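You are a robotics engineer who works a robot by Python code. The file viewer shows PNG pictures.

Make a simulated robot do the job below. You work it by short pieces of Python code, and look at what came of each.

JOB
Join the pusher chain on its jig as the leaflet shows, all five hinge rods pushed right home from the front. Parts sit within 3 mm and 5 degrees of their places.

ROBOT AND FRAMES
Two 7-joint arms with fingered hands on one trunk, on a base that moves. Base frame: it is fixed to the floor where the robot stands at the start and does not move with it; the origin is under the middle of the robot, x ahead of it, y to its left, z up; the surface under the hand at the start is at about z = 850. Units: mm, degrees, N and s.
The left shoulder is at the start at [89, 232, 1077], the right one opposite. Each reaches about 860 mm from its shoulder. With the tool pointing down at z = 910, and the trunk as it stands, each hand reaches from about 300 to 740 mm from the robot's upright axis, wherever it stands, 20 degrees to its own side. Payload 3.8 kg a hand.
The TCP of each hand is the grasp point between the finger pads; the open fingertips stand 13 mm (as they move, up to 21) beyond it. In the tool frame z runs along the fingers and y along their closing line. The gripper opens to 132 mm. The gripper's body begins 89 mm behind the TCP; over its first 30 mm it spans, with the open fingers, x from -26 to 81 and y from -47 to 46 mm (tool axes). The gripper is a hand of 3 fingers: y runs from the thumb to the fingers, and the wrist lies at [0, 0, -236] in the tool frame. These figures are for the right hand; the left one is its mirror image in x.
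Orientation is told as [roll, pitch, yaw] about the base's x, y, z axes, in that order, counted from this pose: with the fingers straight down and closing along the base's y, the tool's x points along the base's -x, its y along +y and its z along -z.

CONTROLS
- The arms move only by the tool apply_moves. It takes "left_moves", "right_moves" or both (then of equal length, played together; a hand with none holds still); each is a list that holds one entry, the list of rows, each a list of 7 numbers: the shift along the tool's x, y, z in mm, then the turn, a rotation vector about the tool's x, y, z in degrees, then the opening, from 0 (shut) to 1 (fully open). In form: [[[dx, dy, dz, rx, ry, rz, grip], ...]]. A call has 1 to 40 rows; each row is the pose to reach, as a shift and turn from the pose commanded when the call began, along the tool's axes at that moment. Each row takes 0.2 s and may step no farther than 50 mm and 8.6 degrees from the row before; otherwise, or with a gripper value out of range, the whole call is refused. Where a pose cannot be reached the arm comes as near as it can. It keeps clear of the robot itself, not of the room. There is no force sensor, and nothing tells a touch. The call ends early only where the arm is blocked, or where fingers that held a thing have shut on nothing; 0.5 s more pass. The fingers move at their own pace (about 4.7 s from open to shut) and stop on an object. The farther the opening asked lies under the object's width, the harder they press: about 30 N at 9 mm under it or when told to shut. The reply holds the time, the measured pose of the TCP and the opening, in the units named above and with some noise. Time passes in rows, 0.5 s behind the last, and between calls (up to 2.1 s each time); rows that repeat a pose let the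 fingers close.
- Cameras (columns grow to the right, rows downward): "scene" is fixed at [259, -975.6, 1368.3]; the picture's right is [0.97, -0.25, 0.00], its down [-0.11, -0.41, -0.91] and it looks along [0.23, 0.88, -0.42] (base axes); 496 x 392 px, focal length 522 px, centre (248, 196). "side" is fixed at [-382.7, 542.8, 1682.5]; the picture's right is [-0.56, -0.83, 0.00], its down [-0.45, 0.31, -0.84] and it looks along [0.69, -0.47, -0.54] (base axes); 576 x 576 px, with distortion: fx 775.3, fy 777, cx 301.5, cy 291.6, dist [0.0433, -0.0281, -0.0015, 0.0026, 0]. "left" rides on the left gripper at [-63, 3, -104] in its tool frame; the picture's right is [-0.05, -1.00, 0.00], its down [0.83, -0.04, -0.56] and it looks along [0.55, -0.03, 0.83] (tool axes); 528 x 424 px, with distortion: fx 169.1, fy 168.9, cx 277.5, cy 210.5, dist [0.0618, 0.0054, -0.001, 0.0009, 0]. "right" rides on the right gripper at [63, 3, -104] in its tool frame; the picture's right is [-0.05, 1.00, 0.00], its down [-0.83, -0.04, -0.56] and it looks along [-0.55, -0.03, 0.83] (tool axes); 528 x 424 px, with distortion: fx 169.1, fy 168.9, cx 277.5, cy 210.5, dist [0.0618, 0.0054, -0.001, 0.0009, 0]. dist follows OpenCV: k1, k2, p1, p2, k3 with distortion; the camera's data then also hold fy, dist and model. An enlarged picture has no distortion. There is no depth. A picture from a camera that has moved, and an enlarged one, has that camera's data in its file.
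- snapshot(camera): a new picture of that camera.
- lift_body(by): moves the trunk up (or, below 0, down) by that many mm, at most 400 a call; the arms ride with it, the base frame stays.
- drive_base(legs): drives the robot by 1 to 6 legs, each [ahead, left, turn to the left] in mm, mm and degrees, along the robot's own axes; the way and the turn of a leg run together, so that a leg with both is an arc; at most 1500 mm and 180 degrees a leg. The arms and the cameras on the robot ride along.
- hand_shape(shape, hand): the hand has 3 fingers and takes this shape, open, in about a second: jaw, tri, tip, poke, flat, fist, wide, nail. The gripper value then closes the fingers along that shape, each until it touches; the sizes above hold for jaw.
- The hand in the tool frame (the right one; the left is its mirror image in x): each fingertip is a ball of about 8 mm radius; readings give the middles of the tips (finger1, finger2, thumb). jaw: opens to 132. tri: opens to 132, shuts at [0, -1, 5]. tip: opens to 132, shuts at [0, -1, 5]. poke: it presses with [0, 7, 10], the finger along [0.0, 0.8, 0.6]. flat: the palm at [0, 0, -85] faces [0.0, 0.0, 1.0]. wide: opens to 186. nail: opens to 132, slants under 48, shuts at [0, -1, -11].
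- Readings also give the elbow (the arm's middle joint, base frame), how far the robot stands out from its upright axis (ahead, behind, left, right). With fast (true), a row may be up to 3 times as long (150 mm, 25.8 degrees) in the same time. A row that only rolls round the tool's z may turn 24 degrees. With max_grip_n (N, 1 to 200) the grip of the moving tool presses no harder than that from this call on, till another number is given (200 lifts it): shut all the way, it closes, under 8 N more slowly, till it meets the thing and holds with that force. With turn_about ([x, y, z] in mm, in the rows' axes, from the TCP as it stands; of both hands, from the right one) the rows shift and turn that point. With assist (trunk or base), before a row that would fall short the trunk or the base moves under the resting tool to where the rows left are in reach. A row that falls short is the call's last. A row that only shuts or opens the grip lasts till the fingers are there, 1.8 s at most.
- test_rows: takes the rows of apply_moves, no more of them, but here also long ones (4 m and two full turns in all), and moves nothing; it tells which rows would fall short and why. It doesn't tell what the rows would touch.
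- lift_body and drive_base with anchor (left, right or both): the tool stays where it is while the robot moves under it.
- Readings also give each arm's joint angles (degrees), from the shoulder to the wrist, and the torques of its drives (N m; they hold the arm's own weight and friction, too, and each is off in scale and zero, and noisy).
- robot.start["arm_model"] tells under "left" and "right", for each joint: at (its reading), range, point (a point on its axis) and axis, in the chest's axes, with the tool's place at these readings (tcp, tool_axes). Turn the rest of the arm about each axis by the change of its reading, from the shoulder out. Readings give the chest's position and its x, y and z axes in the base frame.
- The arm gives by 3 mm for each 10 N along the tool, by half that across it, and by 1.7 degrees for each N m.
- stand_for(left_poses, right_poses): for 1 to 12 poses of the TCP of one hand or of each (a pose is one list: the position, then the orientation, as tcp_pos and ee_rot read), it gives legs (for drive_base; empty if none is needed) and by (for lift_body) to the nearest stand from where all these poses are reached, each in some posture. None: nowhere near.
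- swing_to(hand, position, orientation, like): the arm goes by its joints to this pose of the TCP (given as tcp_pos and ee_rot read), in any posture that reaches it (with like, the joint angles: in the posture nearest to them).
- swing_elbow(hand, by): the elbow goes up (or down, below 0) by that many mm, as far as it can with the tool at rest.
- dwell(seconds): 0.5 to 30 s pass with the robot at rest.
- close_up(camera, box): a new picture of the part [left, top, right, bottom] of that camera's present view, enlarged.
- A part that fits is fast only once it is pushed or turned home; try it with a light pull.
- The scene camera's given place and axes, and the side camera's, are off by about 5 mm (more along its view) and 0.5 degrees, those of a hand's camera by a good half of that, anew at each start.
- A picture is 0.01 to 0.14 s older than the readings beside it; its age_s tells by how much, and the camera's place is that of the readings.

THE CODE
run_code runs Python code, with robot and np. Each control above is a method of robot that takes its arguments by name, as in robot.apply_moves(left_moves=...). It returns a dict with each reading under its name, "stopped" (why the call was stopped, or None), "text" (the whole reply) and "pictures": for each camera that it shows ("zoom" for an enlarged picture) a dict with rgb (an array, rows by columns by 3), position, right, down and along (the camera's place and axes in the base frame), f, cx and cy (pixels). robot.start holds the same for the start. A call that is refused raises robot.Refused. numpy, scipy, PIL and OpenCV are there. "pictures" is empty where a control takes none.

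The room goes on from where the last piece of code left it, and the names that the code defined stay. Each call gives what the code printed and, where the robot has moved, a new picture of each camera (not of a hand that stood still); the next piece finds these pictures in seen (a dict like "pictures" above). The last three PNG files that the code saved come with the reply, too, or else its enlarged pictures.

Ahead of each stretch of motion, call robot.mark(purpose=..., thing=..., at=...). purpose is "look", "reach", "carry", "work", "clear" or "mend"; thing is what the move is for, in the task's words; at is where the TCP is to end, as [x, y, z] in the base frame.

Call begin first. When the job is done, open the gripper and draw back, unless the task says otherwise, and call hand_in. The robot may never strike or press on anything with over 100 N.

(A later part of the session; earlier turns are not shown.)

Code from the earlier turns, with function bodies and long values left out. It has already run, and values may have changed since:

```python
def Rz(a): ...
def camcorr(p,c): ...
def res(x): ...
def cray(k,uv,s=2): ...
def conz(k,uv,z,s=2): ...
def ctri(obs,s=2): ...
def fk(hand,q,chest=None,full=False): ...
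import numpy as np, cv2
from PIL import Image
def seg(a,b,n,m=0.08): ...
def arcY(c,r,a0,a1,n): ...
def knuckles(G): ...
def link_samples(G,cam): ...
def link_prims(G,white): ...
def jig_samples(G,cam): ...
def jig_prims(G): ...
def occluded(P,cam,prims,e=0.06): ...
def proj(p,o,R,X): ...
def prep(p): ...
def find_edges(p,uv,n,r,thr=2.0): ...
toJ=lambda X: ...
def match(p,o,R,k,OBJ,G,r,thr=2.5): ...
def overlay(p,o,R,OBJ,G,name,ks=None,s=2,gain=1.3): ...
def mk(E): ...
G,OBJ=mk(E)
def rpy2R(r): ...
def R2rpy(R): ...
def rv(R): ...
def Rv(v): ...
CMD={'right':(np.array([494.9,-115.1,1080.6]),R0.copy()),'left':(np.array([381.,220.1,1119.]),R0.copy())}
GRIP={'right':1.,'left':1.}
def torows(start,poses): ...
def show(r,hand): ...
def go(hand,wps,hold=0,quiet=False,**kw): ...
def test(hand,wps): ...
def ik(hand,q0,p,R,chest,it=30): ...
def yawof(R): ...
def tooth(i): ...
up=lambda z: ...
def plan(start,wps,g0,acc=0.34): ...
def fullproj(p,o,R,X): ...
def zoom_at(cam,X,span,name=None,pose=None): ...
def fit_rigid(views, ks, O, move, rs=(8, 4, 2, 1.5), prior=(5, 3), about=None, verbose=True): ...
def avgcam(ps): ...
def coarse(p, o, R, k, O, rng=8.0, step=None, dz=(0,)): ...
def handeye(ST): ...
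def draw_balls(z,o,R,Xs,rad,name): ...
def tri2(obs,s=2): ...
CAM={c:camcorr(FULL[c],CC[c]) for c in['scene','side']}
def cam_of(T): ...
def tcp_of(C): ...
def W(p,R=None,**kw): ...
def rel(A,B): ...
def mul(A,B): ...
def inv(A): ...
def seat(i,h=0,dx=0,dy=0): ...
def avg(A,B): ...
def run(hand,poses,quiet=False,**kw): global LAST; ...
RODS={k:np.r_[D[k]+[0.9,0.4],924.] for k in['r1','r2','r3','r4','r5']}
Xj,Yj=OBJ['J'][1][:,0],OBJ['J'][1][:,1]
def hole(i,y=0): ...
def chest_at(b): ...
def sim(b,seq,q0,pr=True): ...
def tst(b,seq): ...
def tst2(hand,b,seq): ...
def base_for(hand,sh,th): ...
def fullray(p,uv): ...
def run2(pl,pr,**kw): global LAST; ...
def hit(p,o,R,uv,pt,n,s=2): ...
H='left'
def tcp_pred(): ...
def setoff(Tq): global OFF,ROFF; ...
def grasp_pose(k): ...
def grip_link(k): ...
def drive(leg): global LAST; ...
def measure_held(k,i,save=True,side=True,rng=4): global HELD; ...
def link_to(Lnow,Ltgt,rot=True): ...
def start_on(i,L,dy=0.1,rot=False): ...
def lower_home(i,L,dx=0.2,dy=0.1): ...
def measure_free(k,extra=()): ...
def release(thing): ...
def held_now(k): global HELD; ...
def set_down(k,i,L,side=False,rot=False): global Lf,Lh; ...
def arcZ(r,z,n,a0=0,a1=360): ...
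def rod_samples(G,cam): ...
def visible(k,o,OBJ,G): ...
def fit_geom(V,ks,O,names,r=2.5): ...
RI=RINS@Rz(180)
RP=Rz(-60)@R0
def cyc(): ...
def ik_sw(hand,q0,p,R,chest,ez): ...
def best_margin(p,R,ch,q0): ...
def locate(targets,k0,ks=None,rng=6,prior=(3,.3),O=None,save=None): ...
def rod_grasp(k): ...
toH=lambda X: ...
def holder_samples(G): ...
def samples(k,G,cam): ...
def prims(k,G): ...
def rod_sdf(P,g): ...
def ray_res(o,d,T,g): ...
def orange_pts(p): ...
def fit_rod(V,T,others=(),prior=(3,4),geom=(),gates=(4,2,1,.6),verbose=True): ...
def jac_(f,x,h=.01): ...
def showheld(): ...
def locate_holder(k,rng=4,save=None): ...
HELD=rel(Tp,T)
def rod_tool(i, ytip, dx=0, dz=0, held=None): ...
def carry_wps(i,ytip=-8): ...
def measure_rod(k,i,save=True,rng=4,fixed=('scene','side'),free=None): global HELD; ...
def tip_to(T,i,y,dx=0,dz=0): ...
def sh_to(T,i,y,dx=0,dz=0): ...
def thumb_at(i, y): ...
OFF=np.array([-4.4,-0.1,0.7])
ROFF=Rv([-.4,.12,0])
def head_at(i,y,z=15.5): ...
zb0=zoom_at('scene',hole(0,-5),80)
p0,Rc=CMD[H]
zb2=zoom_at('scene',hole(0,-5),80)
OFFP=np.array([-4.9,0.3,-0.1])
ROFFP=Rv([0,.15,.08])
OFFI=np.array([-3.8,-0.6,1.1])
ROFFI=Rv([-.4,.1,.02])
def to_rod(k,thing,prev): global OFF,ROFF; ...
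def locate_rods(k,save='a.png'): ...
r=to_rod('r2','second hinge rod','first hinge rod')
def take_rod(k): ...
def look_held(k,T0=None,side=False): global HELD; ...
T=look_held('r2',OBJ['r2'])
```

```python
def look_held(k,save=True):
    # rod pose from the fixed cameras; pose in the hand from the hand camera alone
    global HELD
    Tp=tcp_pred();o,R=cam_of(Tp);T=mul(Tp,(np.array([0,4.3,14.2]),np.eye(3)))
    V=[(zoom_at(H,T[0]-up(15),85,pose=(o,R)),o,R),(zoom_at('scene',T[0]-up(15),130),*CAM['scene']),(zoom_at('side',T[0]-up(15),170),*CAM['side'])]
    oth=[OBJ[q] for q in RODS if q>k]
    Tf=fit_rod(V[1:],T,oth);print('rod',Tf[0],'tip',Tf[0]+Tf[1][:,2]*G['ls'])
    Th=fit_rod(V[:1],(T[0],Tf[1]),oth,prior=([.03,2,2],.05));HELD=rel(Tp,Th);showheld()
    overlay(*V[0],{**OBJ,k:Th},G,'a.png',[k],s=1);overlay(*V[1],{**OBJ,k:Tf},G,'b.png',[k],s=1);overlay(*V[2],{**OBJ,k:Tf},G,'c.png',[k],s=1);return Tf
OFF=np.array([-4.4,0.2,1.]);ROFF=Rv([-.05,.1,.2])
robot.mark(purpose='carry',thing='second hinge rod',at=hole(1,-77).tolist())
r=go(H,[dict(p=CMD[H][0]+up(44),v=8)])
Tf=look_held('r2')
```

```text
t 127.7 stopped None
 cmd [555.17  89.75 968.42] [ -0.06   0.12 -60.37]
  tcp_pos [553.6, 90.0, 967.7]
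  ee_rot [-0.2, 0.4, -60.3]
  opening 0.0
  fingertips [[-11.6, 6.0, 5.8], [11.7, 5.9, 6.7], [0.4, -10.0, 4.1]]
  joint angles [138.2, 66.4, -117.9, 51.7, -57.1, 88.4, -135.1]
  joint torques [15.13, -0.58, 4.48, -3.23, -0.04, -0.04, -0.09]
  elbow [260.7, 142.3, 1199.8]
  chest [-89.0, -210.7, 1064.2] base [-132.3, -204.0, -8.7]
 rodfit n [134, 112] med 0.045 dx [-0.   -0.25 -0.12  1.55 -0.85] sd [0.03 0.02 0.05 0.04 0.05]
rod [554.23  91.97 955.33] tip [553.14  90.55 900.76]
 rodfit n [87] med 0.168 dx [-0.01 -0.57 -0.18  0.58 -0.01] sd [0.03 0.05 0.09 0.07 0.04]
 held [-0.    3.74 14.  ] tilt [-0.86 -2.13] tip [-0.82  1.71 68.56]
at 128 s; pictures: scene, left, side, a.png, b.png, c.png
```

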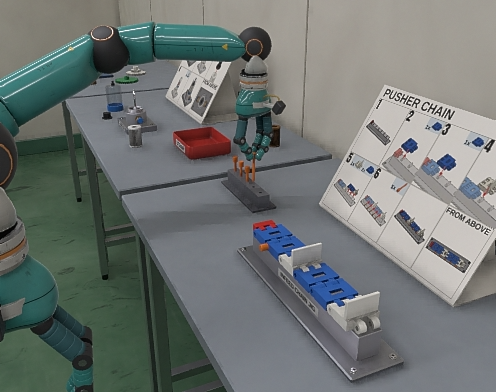

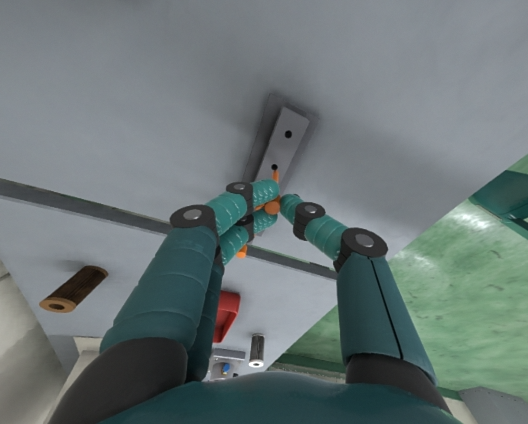

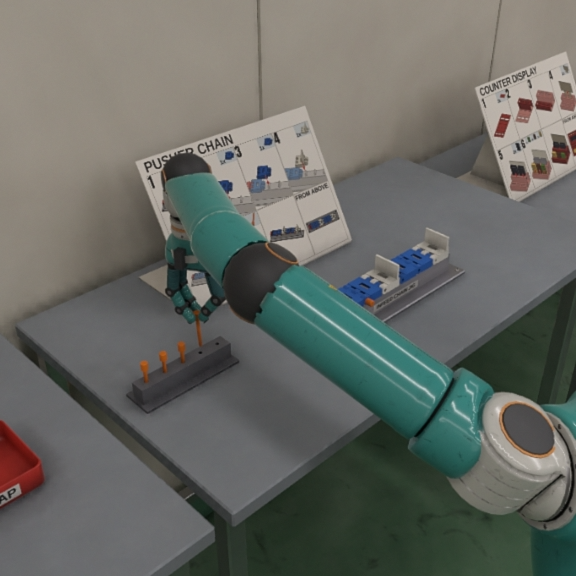

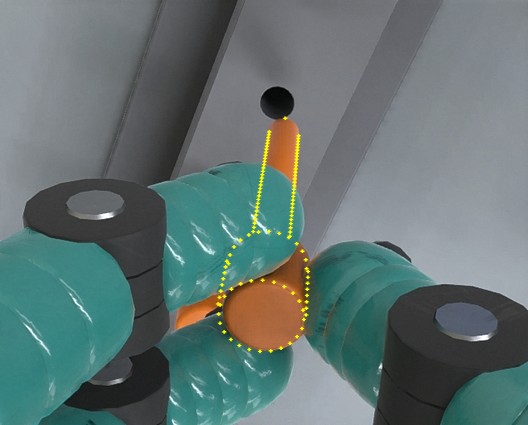

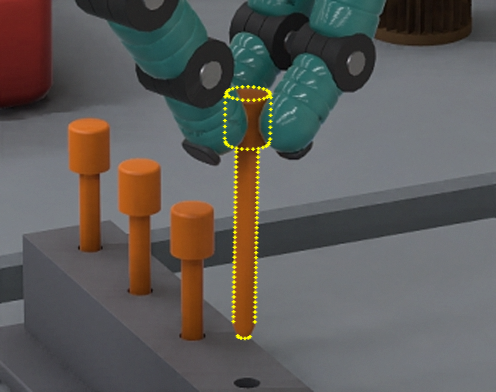

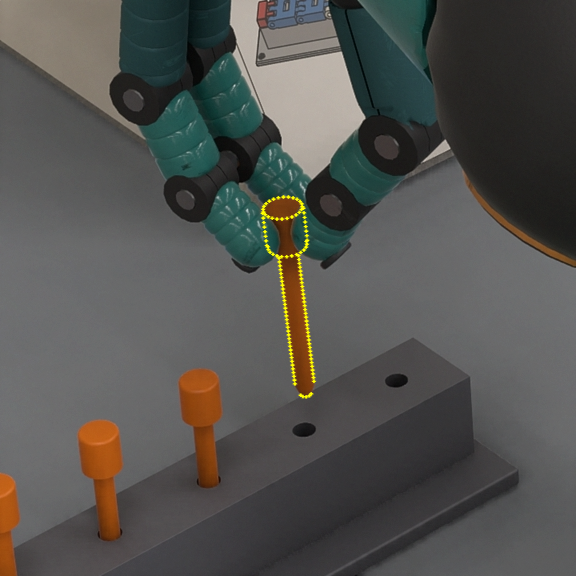

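```python
Tp=tcp_pred();za=zoom_at(H,Tp[0]-up(10),60,pose=cam_of(Tp))
r=robot.dwell(seconds=1.0);LAST=r;print(r['left_opening'],r['left_fingertips'])
zb=zoom_at(H,Tp[0]-up(10),60,pose=cam_of(Tp))
a,b=[np.asarray(q['rgb']).astype(float) for q in(za,zb)]
Image.fromarray(np.hstack([b,np.clip(128+3*(b-a),0,255)]).astype(np.uint8)).save('a.png')
```

```text
0.0 [[-11.6, 6.0, 5.8], [11.7, 5.9, 6.7], [0.4, -10.0, 4.1]]
at 129 s; pictures: scene, side, a.png
```

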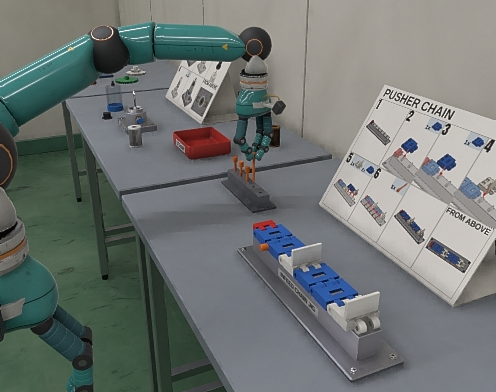

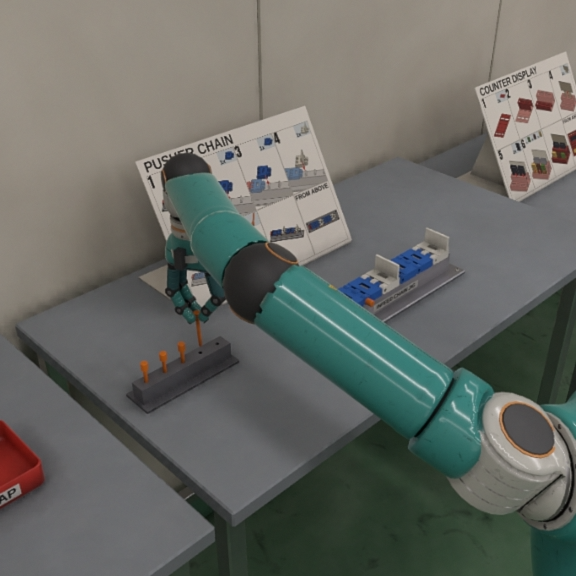

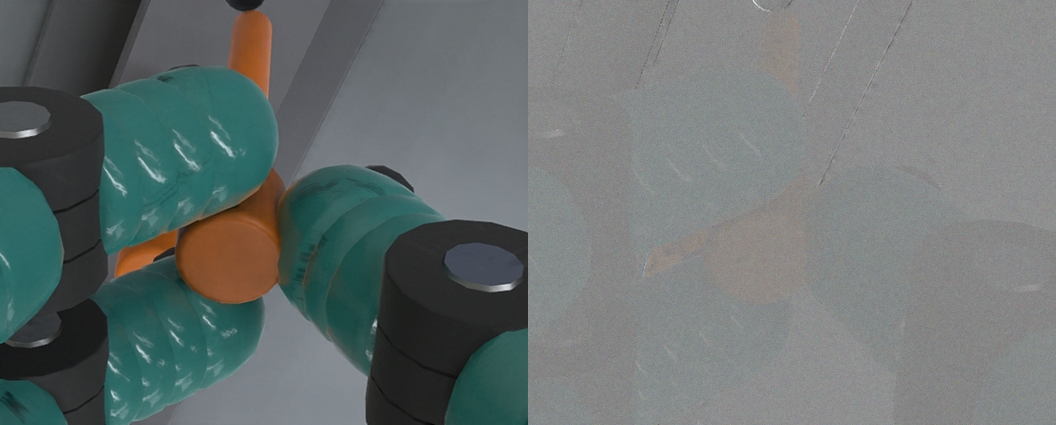

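```python
def clearance(ps,k,rod=True):
    boxes=[((-50,-28,-50),(284,28,17)),((107,-28,0),(113,28,47)),((257,-28,0),(263,28,47)),((-395,70,-50),(-212,100,-14)),((-500,-190,-100),(600,430,-50))]
    for j,q in enumerate(RODS):
        if q<k: boxes.append(((19+50*j,-42,2),(31+50*j,0,14)))
        elif q>k: c=toJ(OBJ[q][0]);boxes.append(((c[0]-6,c[1]-6,-20),(c[0]+6,c[1]+6,24)))
    pts=[((0,4,z),3) for z in(69,55,40,25)]*rod+[((x,y,z),9) for x,y,z in[(12,18,5),(-12,18,5),(0,-19,4),(12,42,-45),(-12,42,-45),(0,-44,-45),(30,0,-105),(30,0,-134)]]
    out=[]
    for (p0,R0_,_),(p1,R1_,_) in zip(ps[:-1],ps[1:]):
        m=1e9
        for t in(0,.33,.66,1):
            for q,rad in pts:
                X=toJ(OFF+(1-t)*(p0+R0_@q)+t*(p1+R1_@q))
                m=min(m,min(np.linalg.norm(np.maximum(np.maximum(np.array(a)-X,X-np.array(b)),0)) for a,b in boxes)-rad)
        out.append(round(m))
    return out
def carry_rod(k,i,ytip=-8,via=None):
    global OFF,ROFF
    OFF,ROFF=OFFI.copy(),ROFFI;p,R=rod_tool(i,ytip)
    wp=[W(p-Yj*22+up(60)-Xj*(25+(via or 0)),R,b=50),W(p,R,v=16 if not via else 22)]
    ps=plan(CMD[H],wp,GRIP[H]);c=clearance(ps,k);print(c);assert min(c[:-4])>=9 and min(c)>=3
    t=robot.test_rows(left_moves=[torows(CMD[H],ps)])['text'];assert t.startswith('every'),t
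    return run(H,ps)
r=carry_rod('r2',1)
T=measure_rod('r2',1)
```

```text
[11, 11, 12, 16, 37, 56, 58, 36, 18, 13, 15, 21, 28, 34, 40, 37, 27, 14, 6, 4]
t 133.3 stopped None
 cmd [ 431.93 -281.16  907.7 ] [ 29.8  -89.22 -17.75]
  tcp_pos [432.2, -281.5, 909.7]
  ee_rot [34.8, -89.2, -22.7]
  opening 0.0
  fingertips [[-11.6, 6.0, 5.8], [11.7, 5.9, 6.7], [0.4, -10.0, 4.1]]
  joint angles [142.4, 6.7, -128.9, 101.9, -129.2, 107.0, 64.3]
  joint torques [13.48, 4.94, 2.71, -1.67, -0.36, 0.76, -0.17]
  elbow [242.3, -174.5, 1163.0]
  chest [-89.1, -210.6, 1064.6] base [-132.2, -204.0, -8.7]
 fit cam ['B1', 'B2', 'W2', 'B3', 'B4', 'W1'] n 749 med 0.26 dx [ 0.03  0.   -0.    0.   -0.01  0.01] sd [0.03 0.01 0.01 0.01 0.01 0.02]
 OFF [-2.74 -0.17  2.04] [-0.02 -0.06 -0.03] model-reading [-3.    0.17  0.04]
 rodfit n [99, 132, 96] med 0.094 dx [ 0.35 -0.47  0.64 -0.03  0.6 ] sd [0.02 0.02 0.04 0.04 0.04]
 held [ 0.34  3.24 14.63] tilt [-0.26 -2.1 ] tip [ 0.09  1.24 69.19]
TIP [ 0.26 -6.23  0.31] SHOULDER [  0.24 -60.83   0.67] tilt x,z deg [ 0.02 -0.38]
at 133 s; pictures: scene, left, side, a.png, b.png, c.png
```

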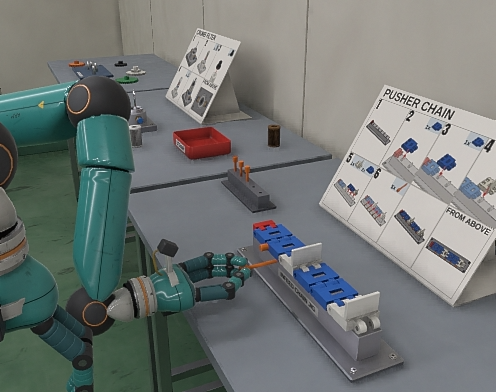

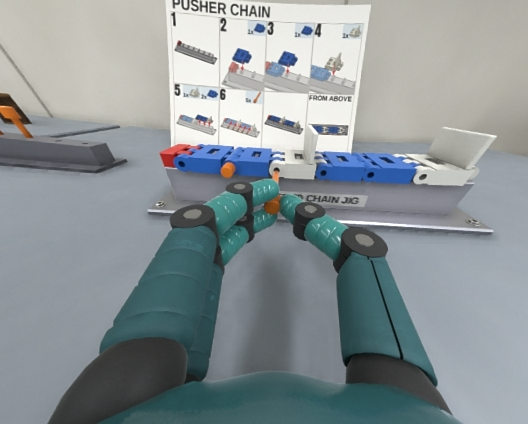

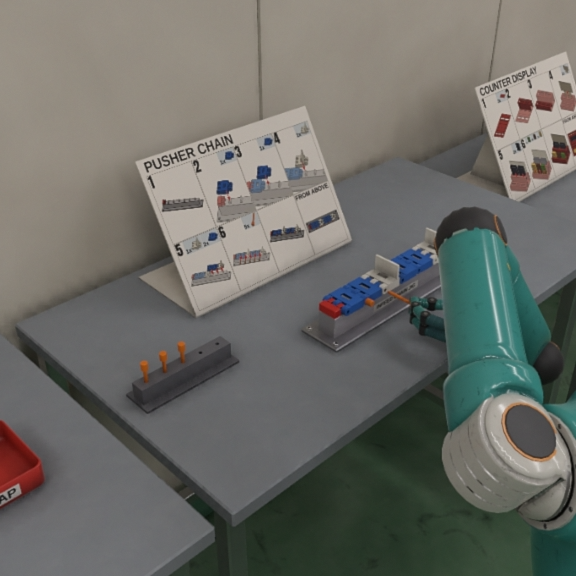

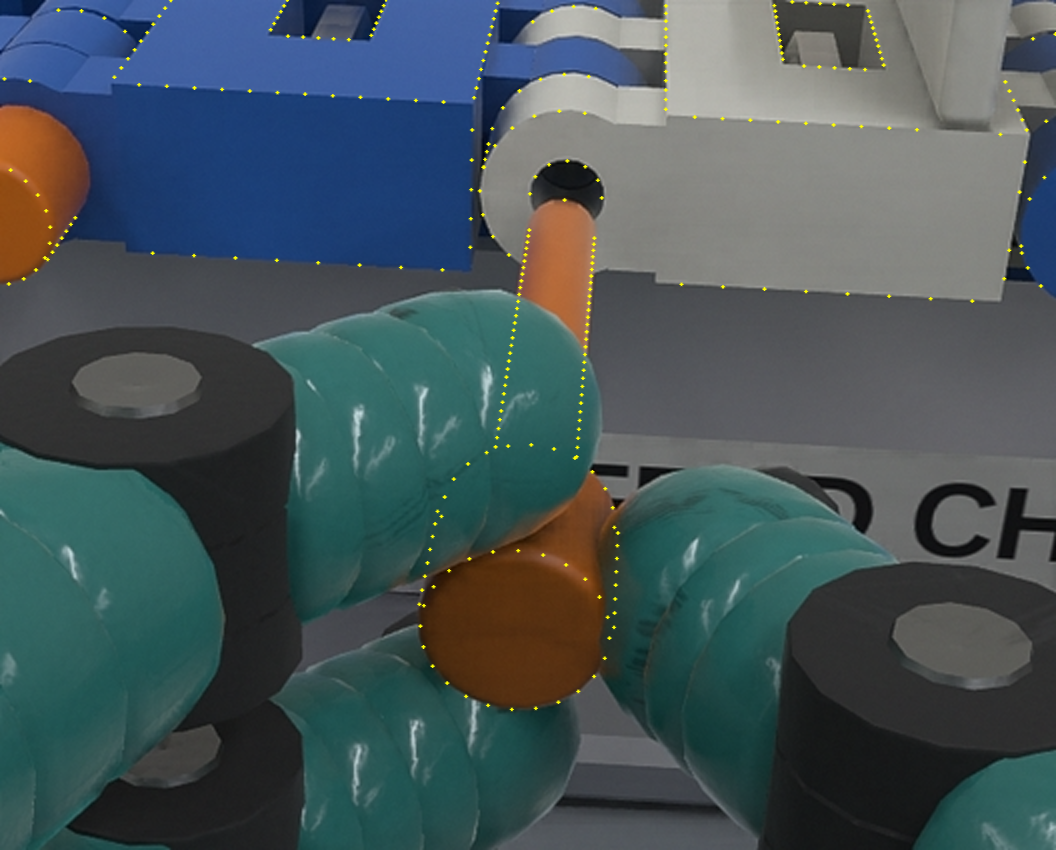

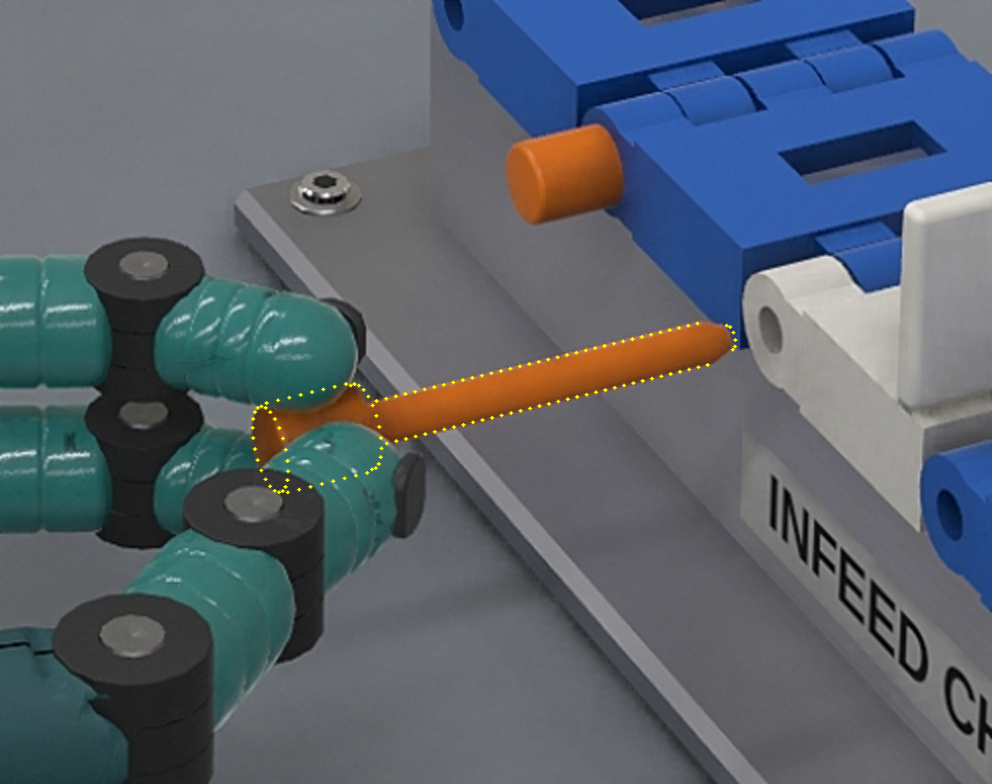

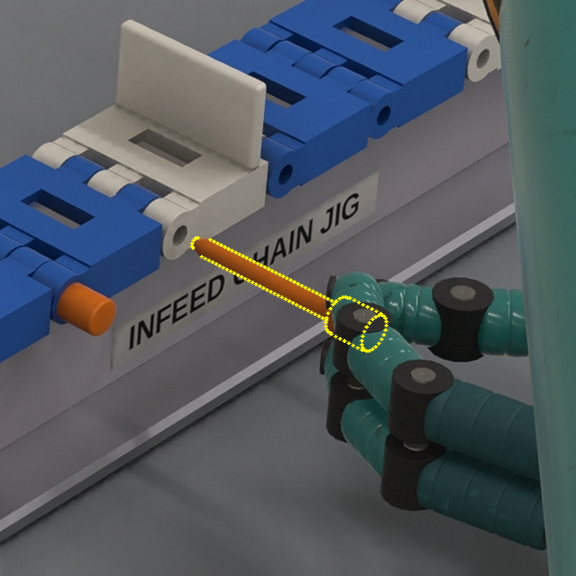

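```python
robot.mark(purpose='work',thing='second hinge rod',at=hole(1,-16).tolist())
r=go(H,[dict(p=tip_to(T,1,-2.5),v=3),dict(p=tip_to(T,1,5),v=2.5)])
T=measure_rod('r2',1,rng=3)
```

```text
t 134.7 stopped None
 cmd [ 442.95 -278.97  907.39] [ 29.8  -89.22 -17.75]
  tcp_pos [441.0, -277.6, 906.9]
  ee_rot [30.9, -89.2, -19.0]
  opening 0.0
  fingertips [[-11.6, 6.0, 5.8], [11.7, 5.9, 6.7], [0.4, -10.0, 4.1]]
  joint angles [142.0, 7.4, -129.8, 101.2, -130.2, 105.7, 64.0]
  joint torques [14.45, 4.78, 2.47, -2.0, -0.38, 0.82, -0.11]
  elbow [243.0, -170.4, 1159.3]
  chest [-89.1, -210.6, 1064.6] base [-132.3, -204.0, -8.7]
 fit cam ['B1', 'B2', 'W2', 'B3', 'B4', 'W1'] n 733 med 0.28 dx [ 0.08  0.09 -0.01 -0.02 -0.   -0.07] sd [0.03 0.02 0.01 0.01 0.02 0.02]
 OFF [-4.25  0.97  0.49] [-0.04  0.07 -0.02] model-reading [-2.3  -0.39  0.98]
 rodfit n [103, 125, 86] med 0.088 dx [ 0.05 -0.17  0.34  0.98 -0.9 ] sd [0.03 0.02 0.06 0.04 0.05]
 held [ 0.39  3.06 14.96] tilt [-1.16 -3.08] tip [-0.71  0.12 69.47]
TIP [-0.28  4.03 -0.91] SHOULDER [ -1.23 -50.56  -1.28] tilt x,z deg [0.99 0.39]
at 135 s; pictures: scene, left, side, a.png, b.png, c.png
```

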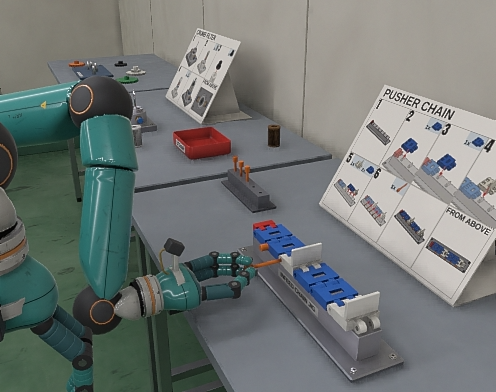

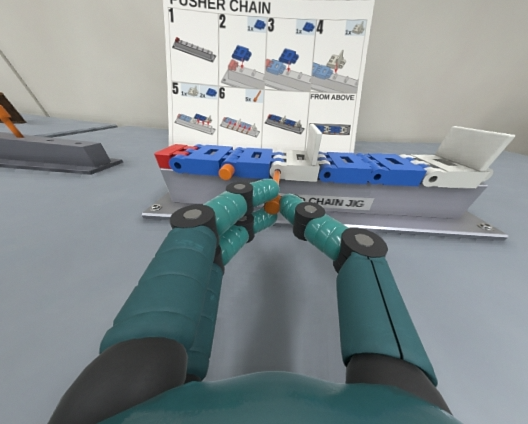

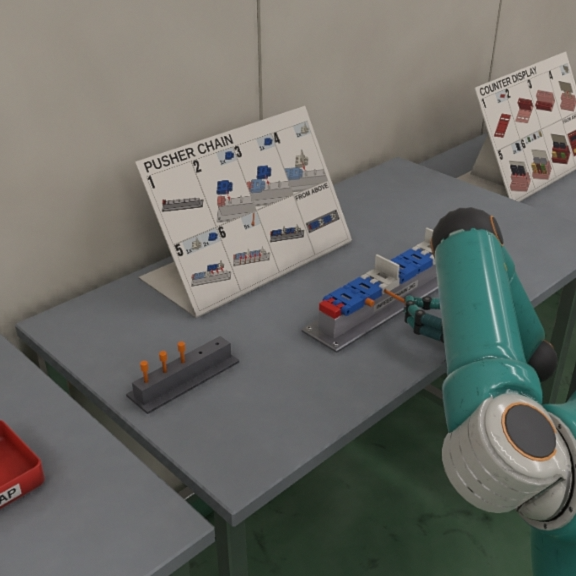

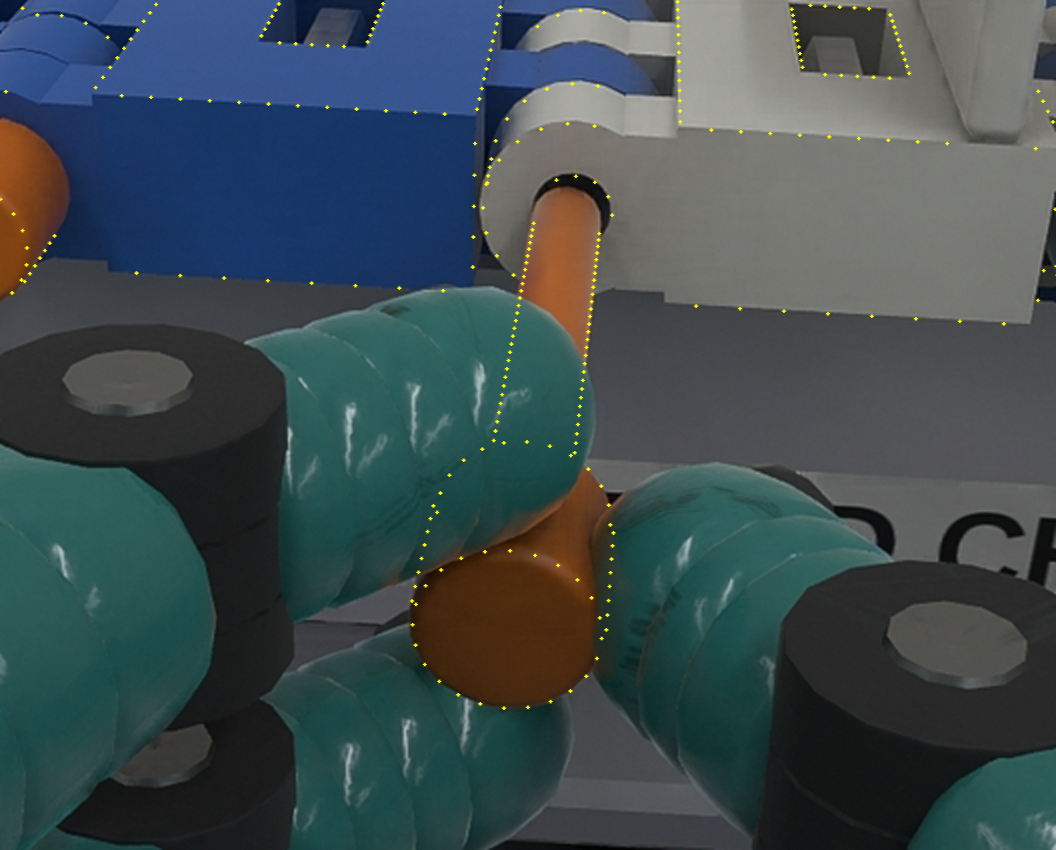

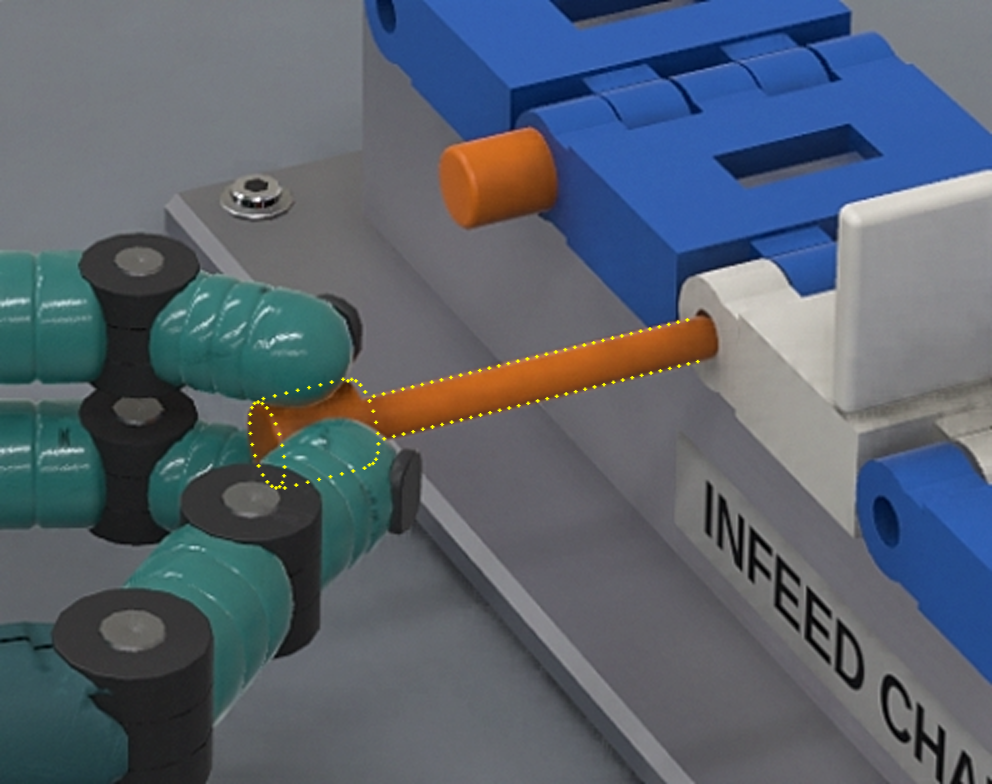

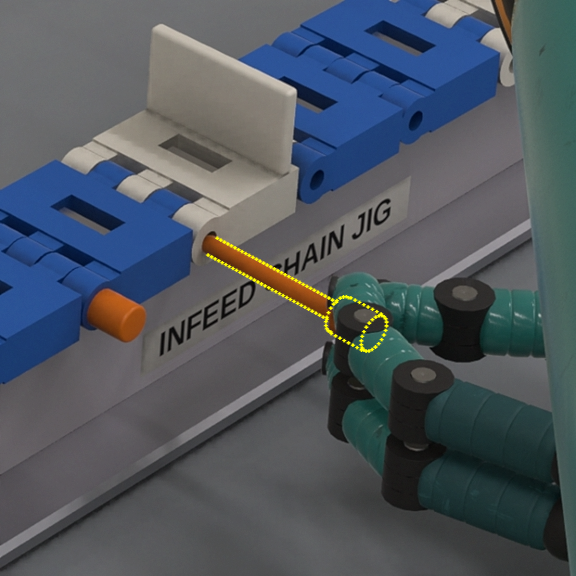

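```python
r=go(H,[dict(p=sh_to(T,1,-45,-.2,-.4),v=3,b=2),dict(p=sh_to(T,1,-22,-.2,-.4),v=4.5)])
T=measure_rod('r2',1,rng=3)
```

```text
t 136.6 stopped None
 cmd [ 471.26 -275.06  908.27] [ 29.8  -89.22 -17.75]
  tcp_pos [468.2, -274.2, 908.1]
  ee_rot [30.3, -89.2, -18.2]
  opening 0.0
  fingertips [[-11.6, 6.0, 5.8], [11.7, 5.9, 6.7], [0.4, -10.0, 4.1]]
  joint angles [141.6, 9.0, -131.6, 98.3, -132.4, 102.1, 62.0]
  joint torques [13.64, 4.63, 2.54, -2.42, -0.43, 0.8, -0.06]
  elbow [250.1, -163.1, 1160.7]
  chest [-89.0, -210.6, 1064.6] base [-132.2, -204.0, -8.7]
 fit cam ['B1', 'B2', 'W2', 'B3', 'B4', 'W1'] n 733 med 0.25 dx [ 0.13  0.09 -0.02  0.   -0.07 -0.07] sd [0.03 0.02 0.01 0.01 0.02 0.02]
 OFF [-5.39  0.21  1.48] [-0.06  0.06 -0.04] model-reading [-2.33 -0.65  1.65]
 rodfit n [56, 60, 41] med 0.072 dx [-0.18  0.18 -0.57 -1.22  1.54] sd [0.03 0.02 0.05 0.09 0.1 ]
 held [ 0.23  3.26 14.39] tilt [ 0.38 -1.87] tip [ 0.59  1.48 68.96]
TIP [-0.02 30.76 -0.33] SHOULDER [  0.18 -23.83   0.76] tilt x,z deg [-0.21 -1.14]
at 137 s; pictures: scene, left, side, a.png, b.png, c.png
```

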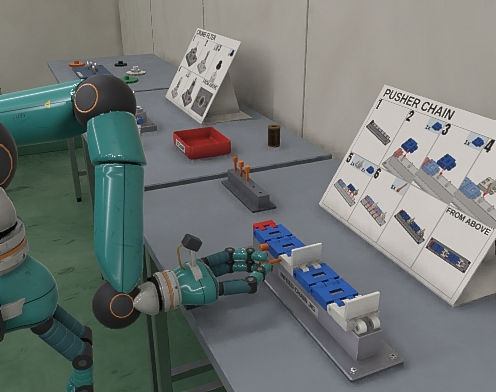

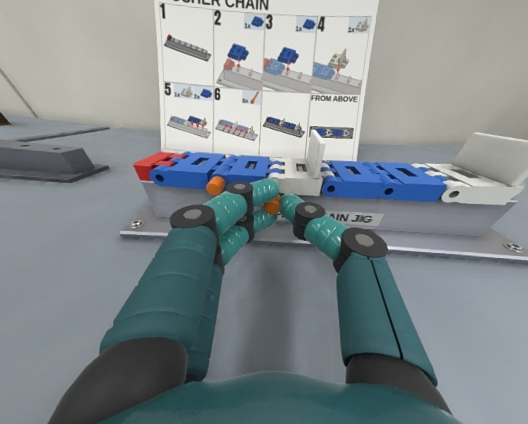

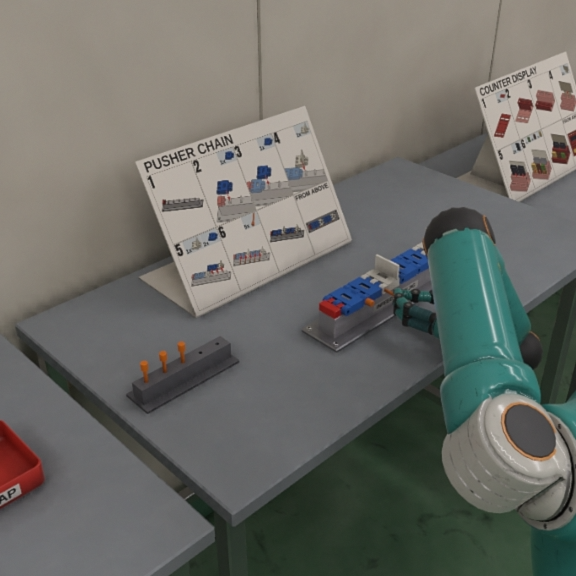

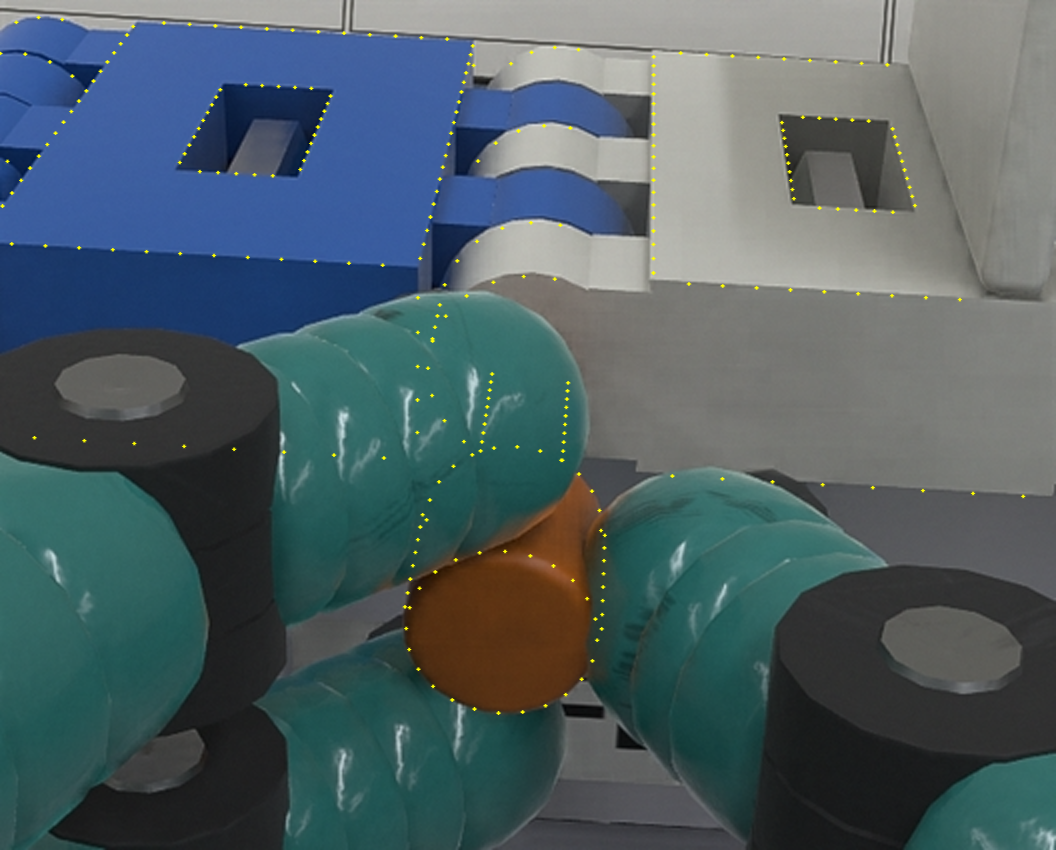

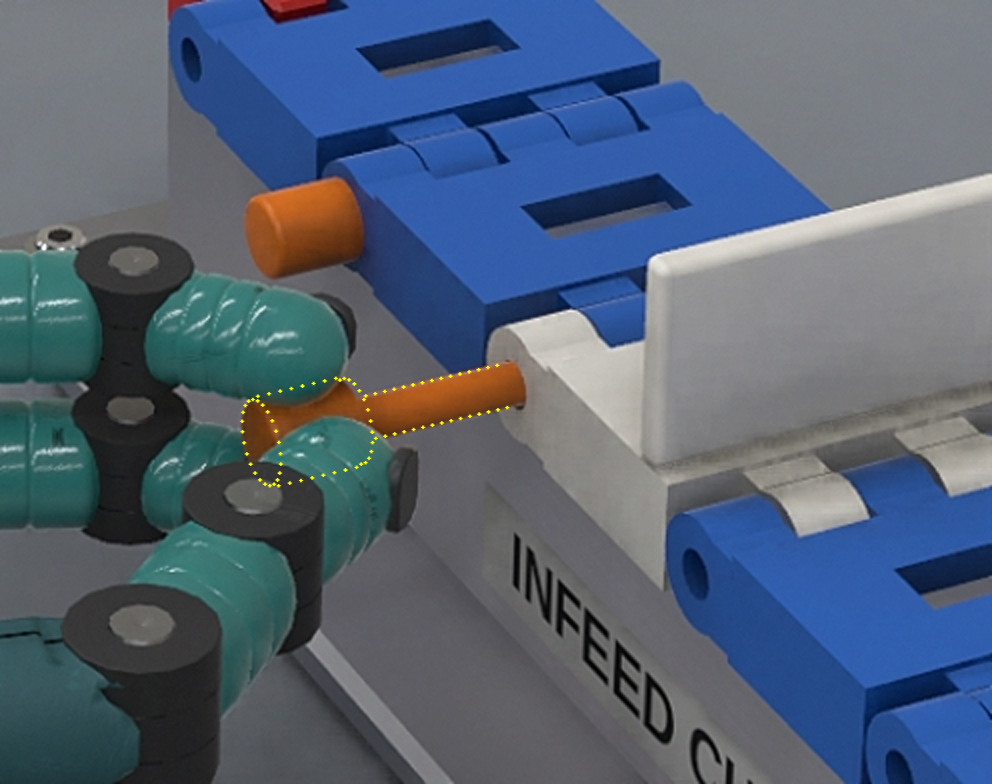

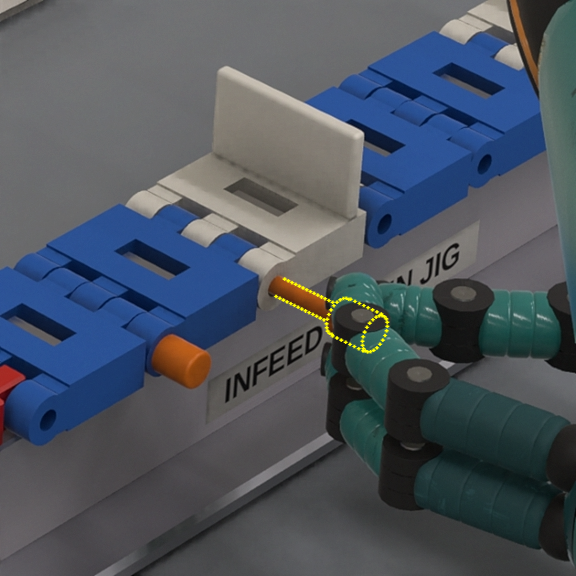

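```python
r=go(H,[dict(p=sh_to(T,1,-6,0,-.1),v=4.5,b=2),dict(p=sh_to(T,1,1.0,0,-.1),v=2.5)])
T=measure_rod('r2',1,rng=3)
```

```text
t 138.5 stopped None
 cmd [ 495.69 -270.6   907.41] [ 29.8  -89.22 -17.75]
  tcp_pos [491.4, -270.0, 908.2]
  ee_rot [32.3, -89.2, -20.4]
  opening 0.0
  fingertips [[-11.6, 6.0, 5.8], [11.7, 5.9, 6.7], [-0.2, -9.8, 3.9]]
  joint angles [140.7, 10.3, -133.3, 95.6, -134.5, 98.8, 60.6]
  joint torques [15.07, 6.01, 0.9, -4.64, -0.4, 0.5, -0.15]
  elbow [256.8, -155.6, 1158.2]
  chest [-90.3, -209.2, 1063.8] base [-133.4, -204.4, -8.5]
 fit cam ['B1', 'B2', 'W2', 'B3', 'B4', 'W1'] n 692 med 0.22 dx [ 0.07  0.06 -0.02 -0.   -0.04 -0.05] sd [0.02 0.02 0.01 0.01 0.02 0.01]
 OFF [-6.87 -0.29  1.29] [-0.04  0.09 -0.29] model-reading [-2.58 -0.89  0.5 ]
 rodfit n [52, 16, 0] med 0.064 dx [ 1.81  1.45  0.59 -3.54  7.16] sd [0.1  0.11 0.06 0.53 0.55]
 held [ 2.04  4.69 15.01] tilt [7.51 1.68] tip [ 9.2   6.29 69.12]
TIP [-4.53 53.96 -9.99] SHOULDER [-1.16  0.04 -2.11] tilt x,z deg [-3.53 -8.27]
at 139 s; pictures: scene, left, side, a.png, b.png, c.png
```

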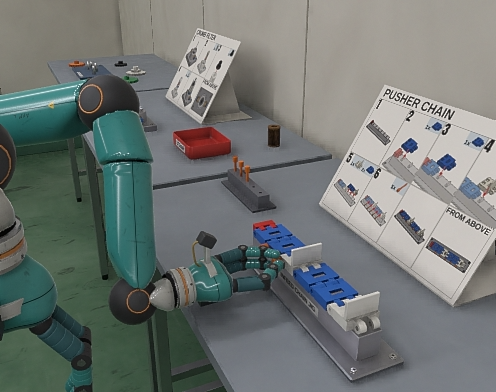

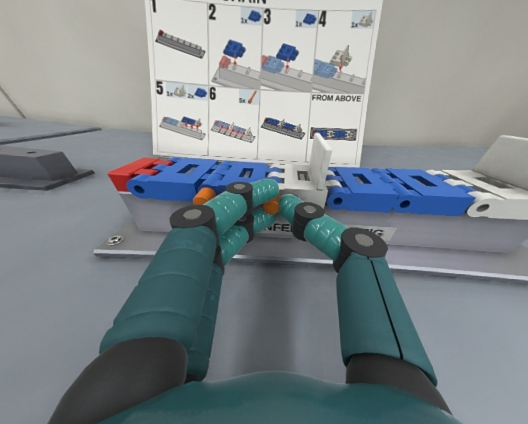

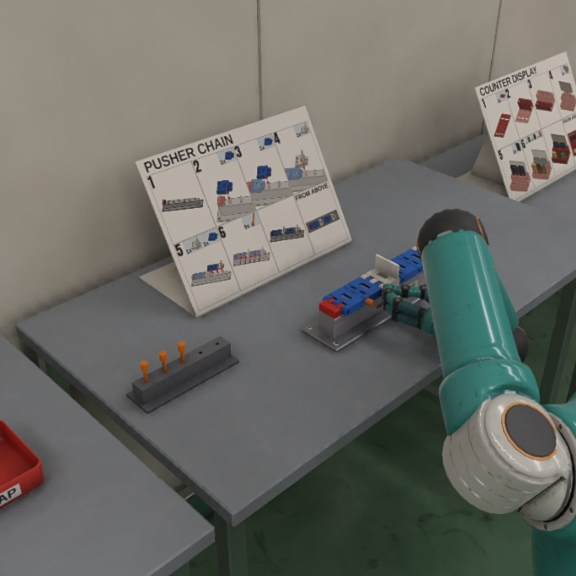

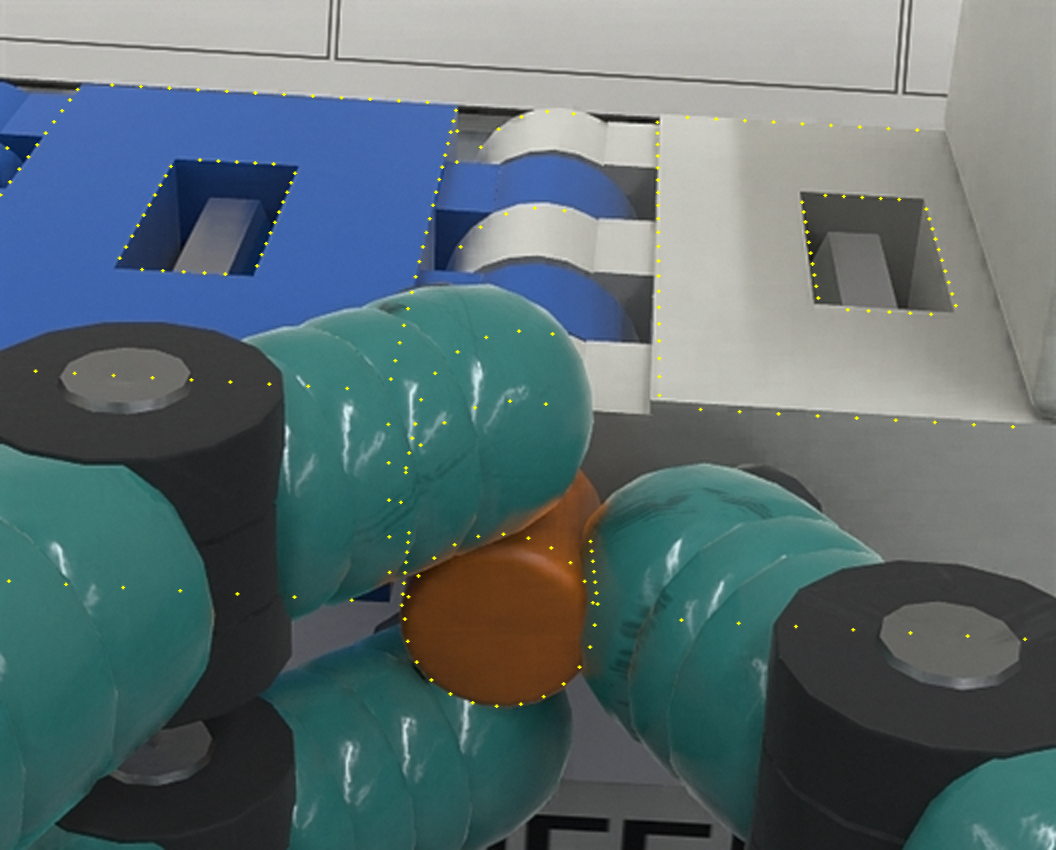

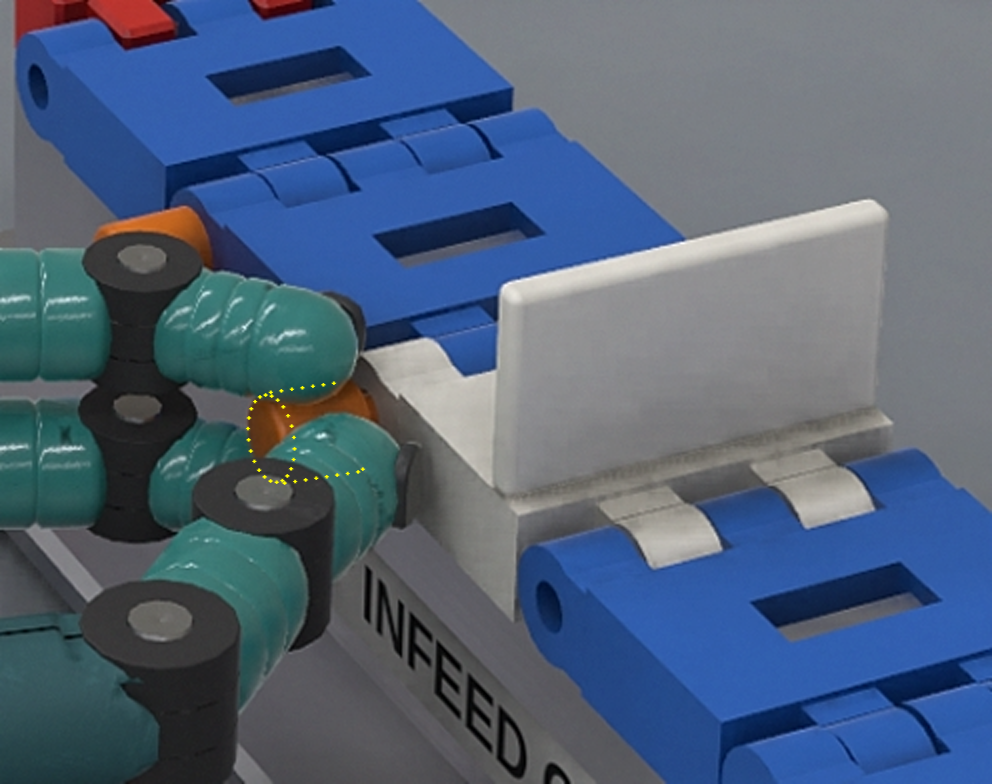

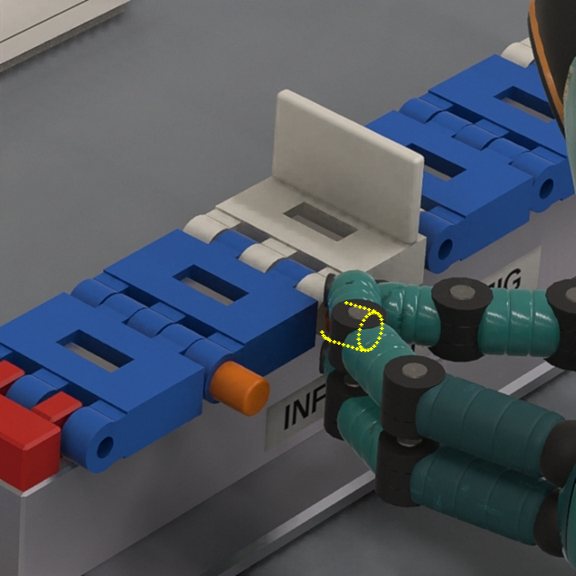

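```python
OFF=np.array([-4.6,0.,1.3]);ROFF=ROFFI
def to_thumb(i):
    p0,Rc=CMD[H];g=16/132
    ps=[(p0,Rc,g)]+plan((p0,Rc),[dict(p=p0-Yj*22,v=12,b=4),dict(p=thumb_at(i,-22),v=12)],g)
    return run(H,ps)
r=to_thumb(1)
T=measure_rod('r2',1,rng=3,free=(hole(1,-1.5),RI.copy()))
```

```text
t 140.8 stopped None
 cmd [ 468.12 -253.2   907.51] [ 29.8  -89.22 -17.75]
  tcp_pos [465.8, -252.9, 906.5]
  ee_rot [32.3, -89.2, -20.3]
  opening 15.2
  fingertips [[-11.7, 16.2, 5.0], [12.9, 16.6, 4.4], [-0.7, -17.3, 4.7]]
  joint angles [141.6, 11.4, -132.7, 102.7, -133.6, 103.2, 64.4]
  joint torques [14.71, 3.94, 2.56, -2.48, -0.31, 0.93, -0.11]
  elbow [256.4, -147.5, 1167.9]
  chest [-89.1, -210.3, 1064.0] base [-133.3, -204.4, -8.5]
 fit cam ['B1', 'B2', 'W2', 'B3', 'B4', 'W1'] n 711 med 0.24 dx [-0.15  0.09  0.06 -0.01  0.01  0.  ] sd [0.03 0.01 0.01 0.01 0.02 0.02]
 OFF [-4.43  0.02  0.75] [-0.02  0.08  0.02] model-reading [-2.11 -0.29  1.76]
 rodfit n [59, 55, 47] med 0.075 dx [ 0.51 -0.02  0.39 -0.21  0.81] sd [0.07 0.03 0.04 0.25 0.39]
TIP [-0.18 53.49 -1.28] SHOULDER [ 0.02 -1.11 -0.51] tilt x,z deg [-0.21 -0.81]
at 141 s; pictures: scene, left, side, a.png, b.png, c.png
```

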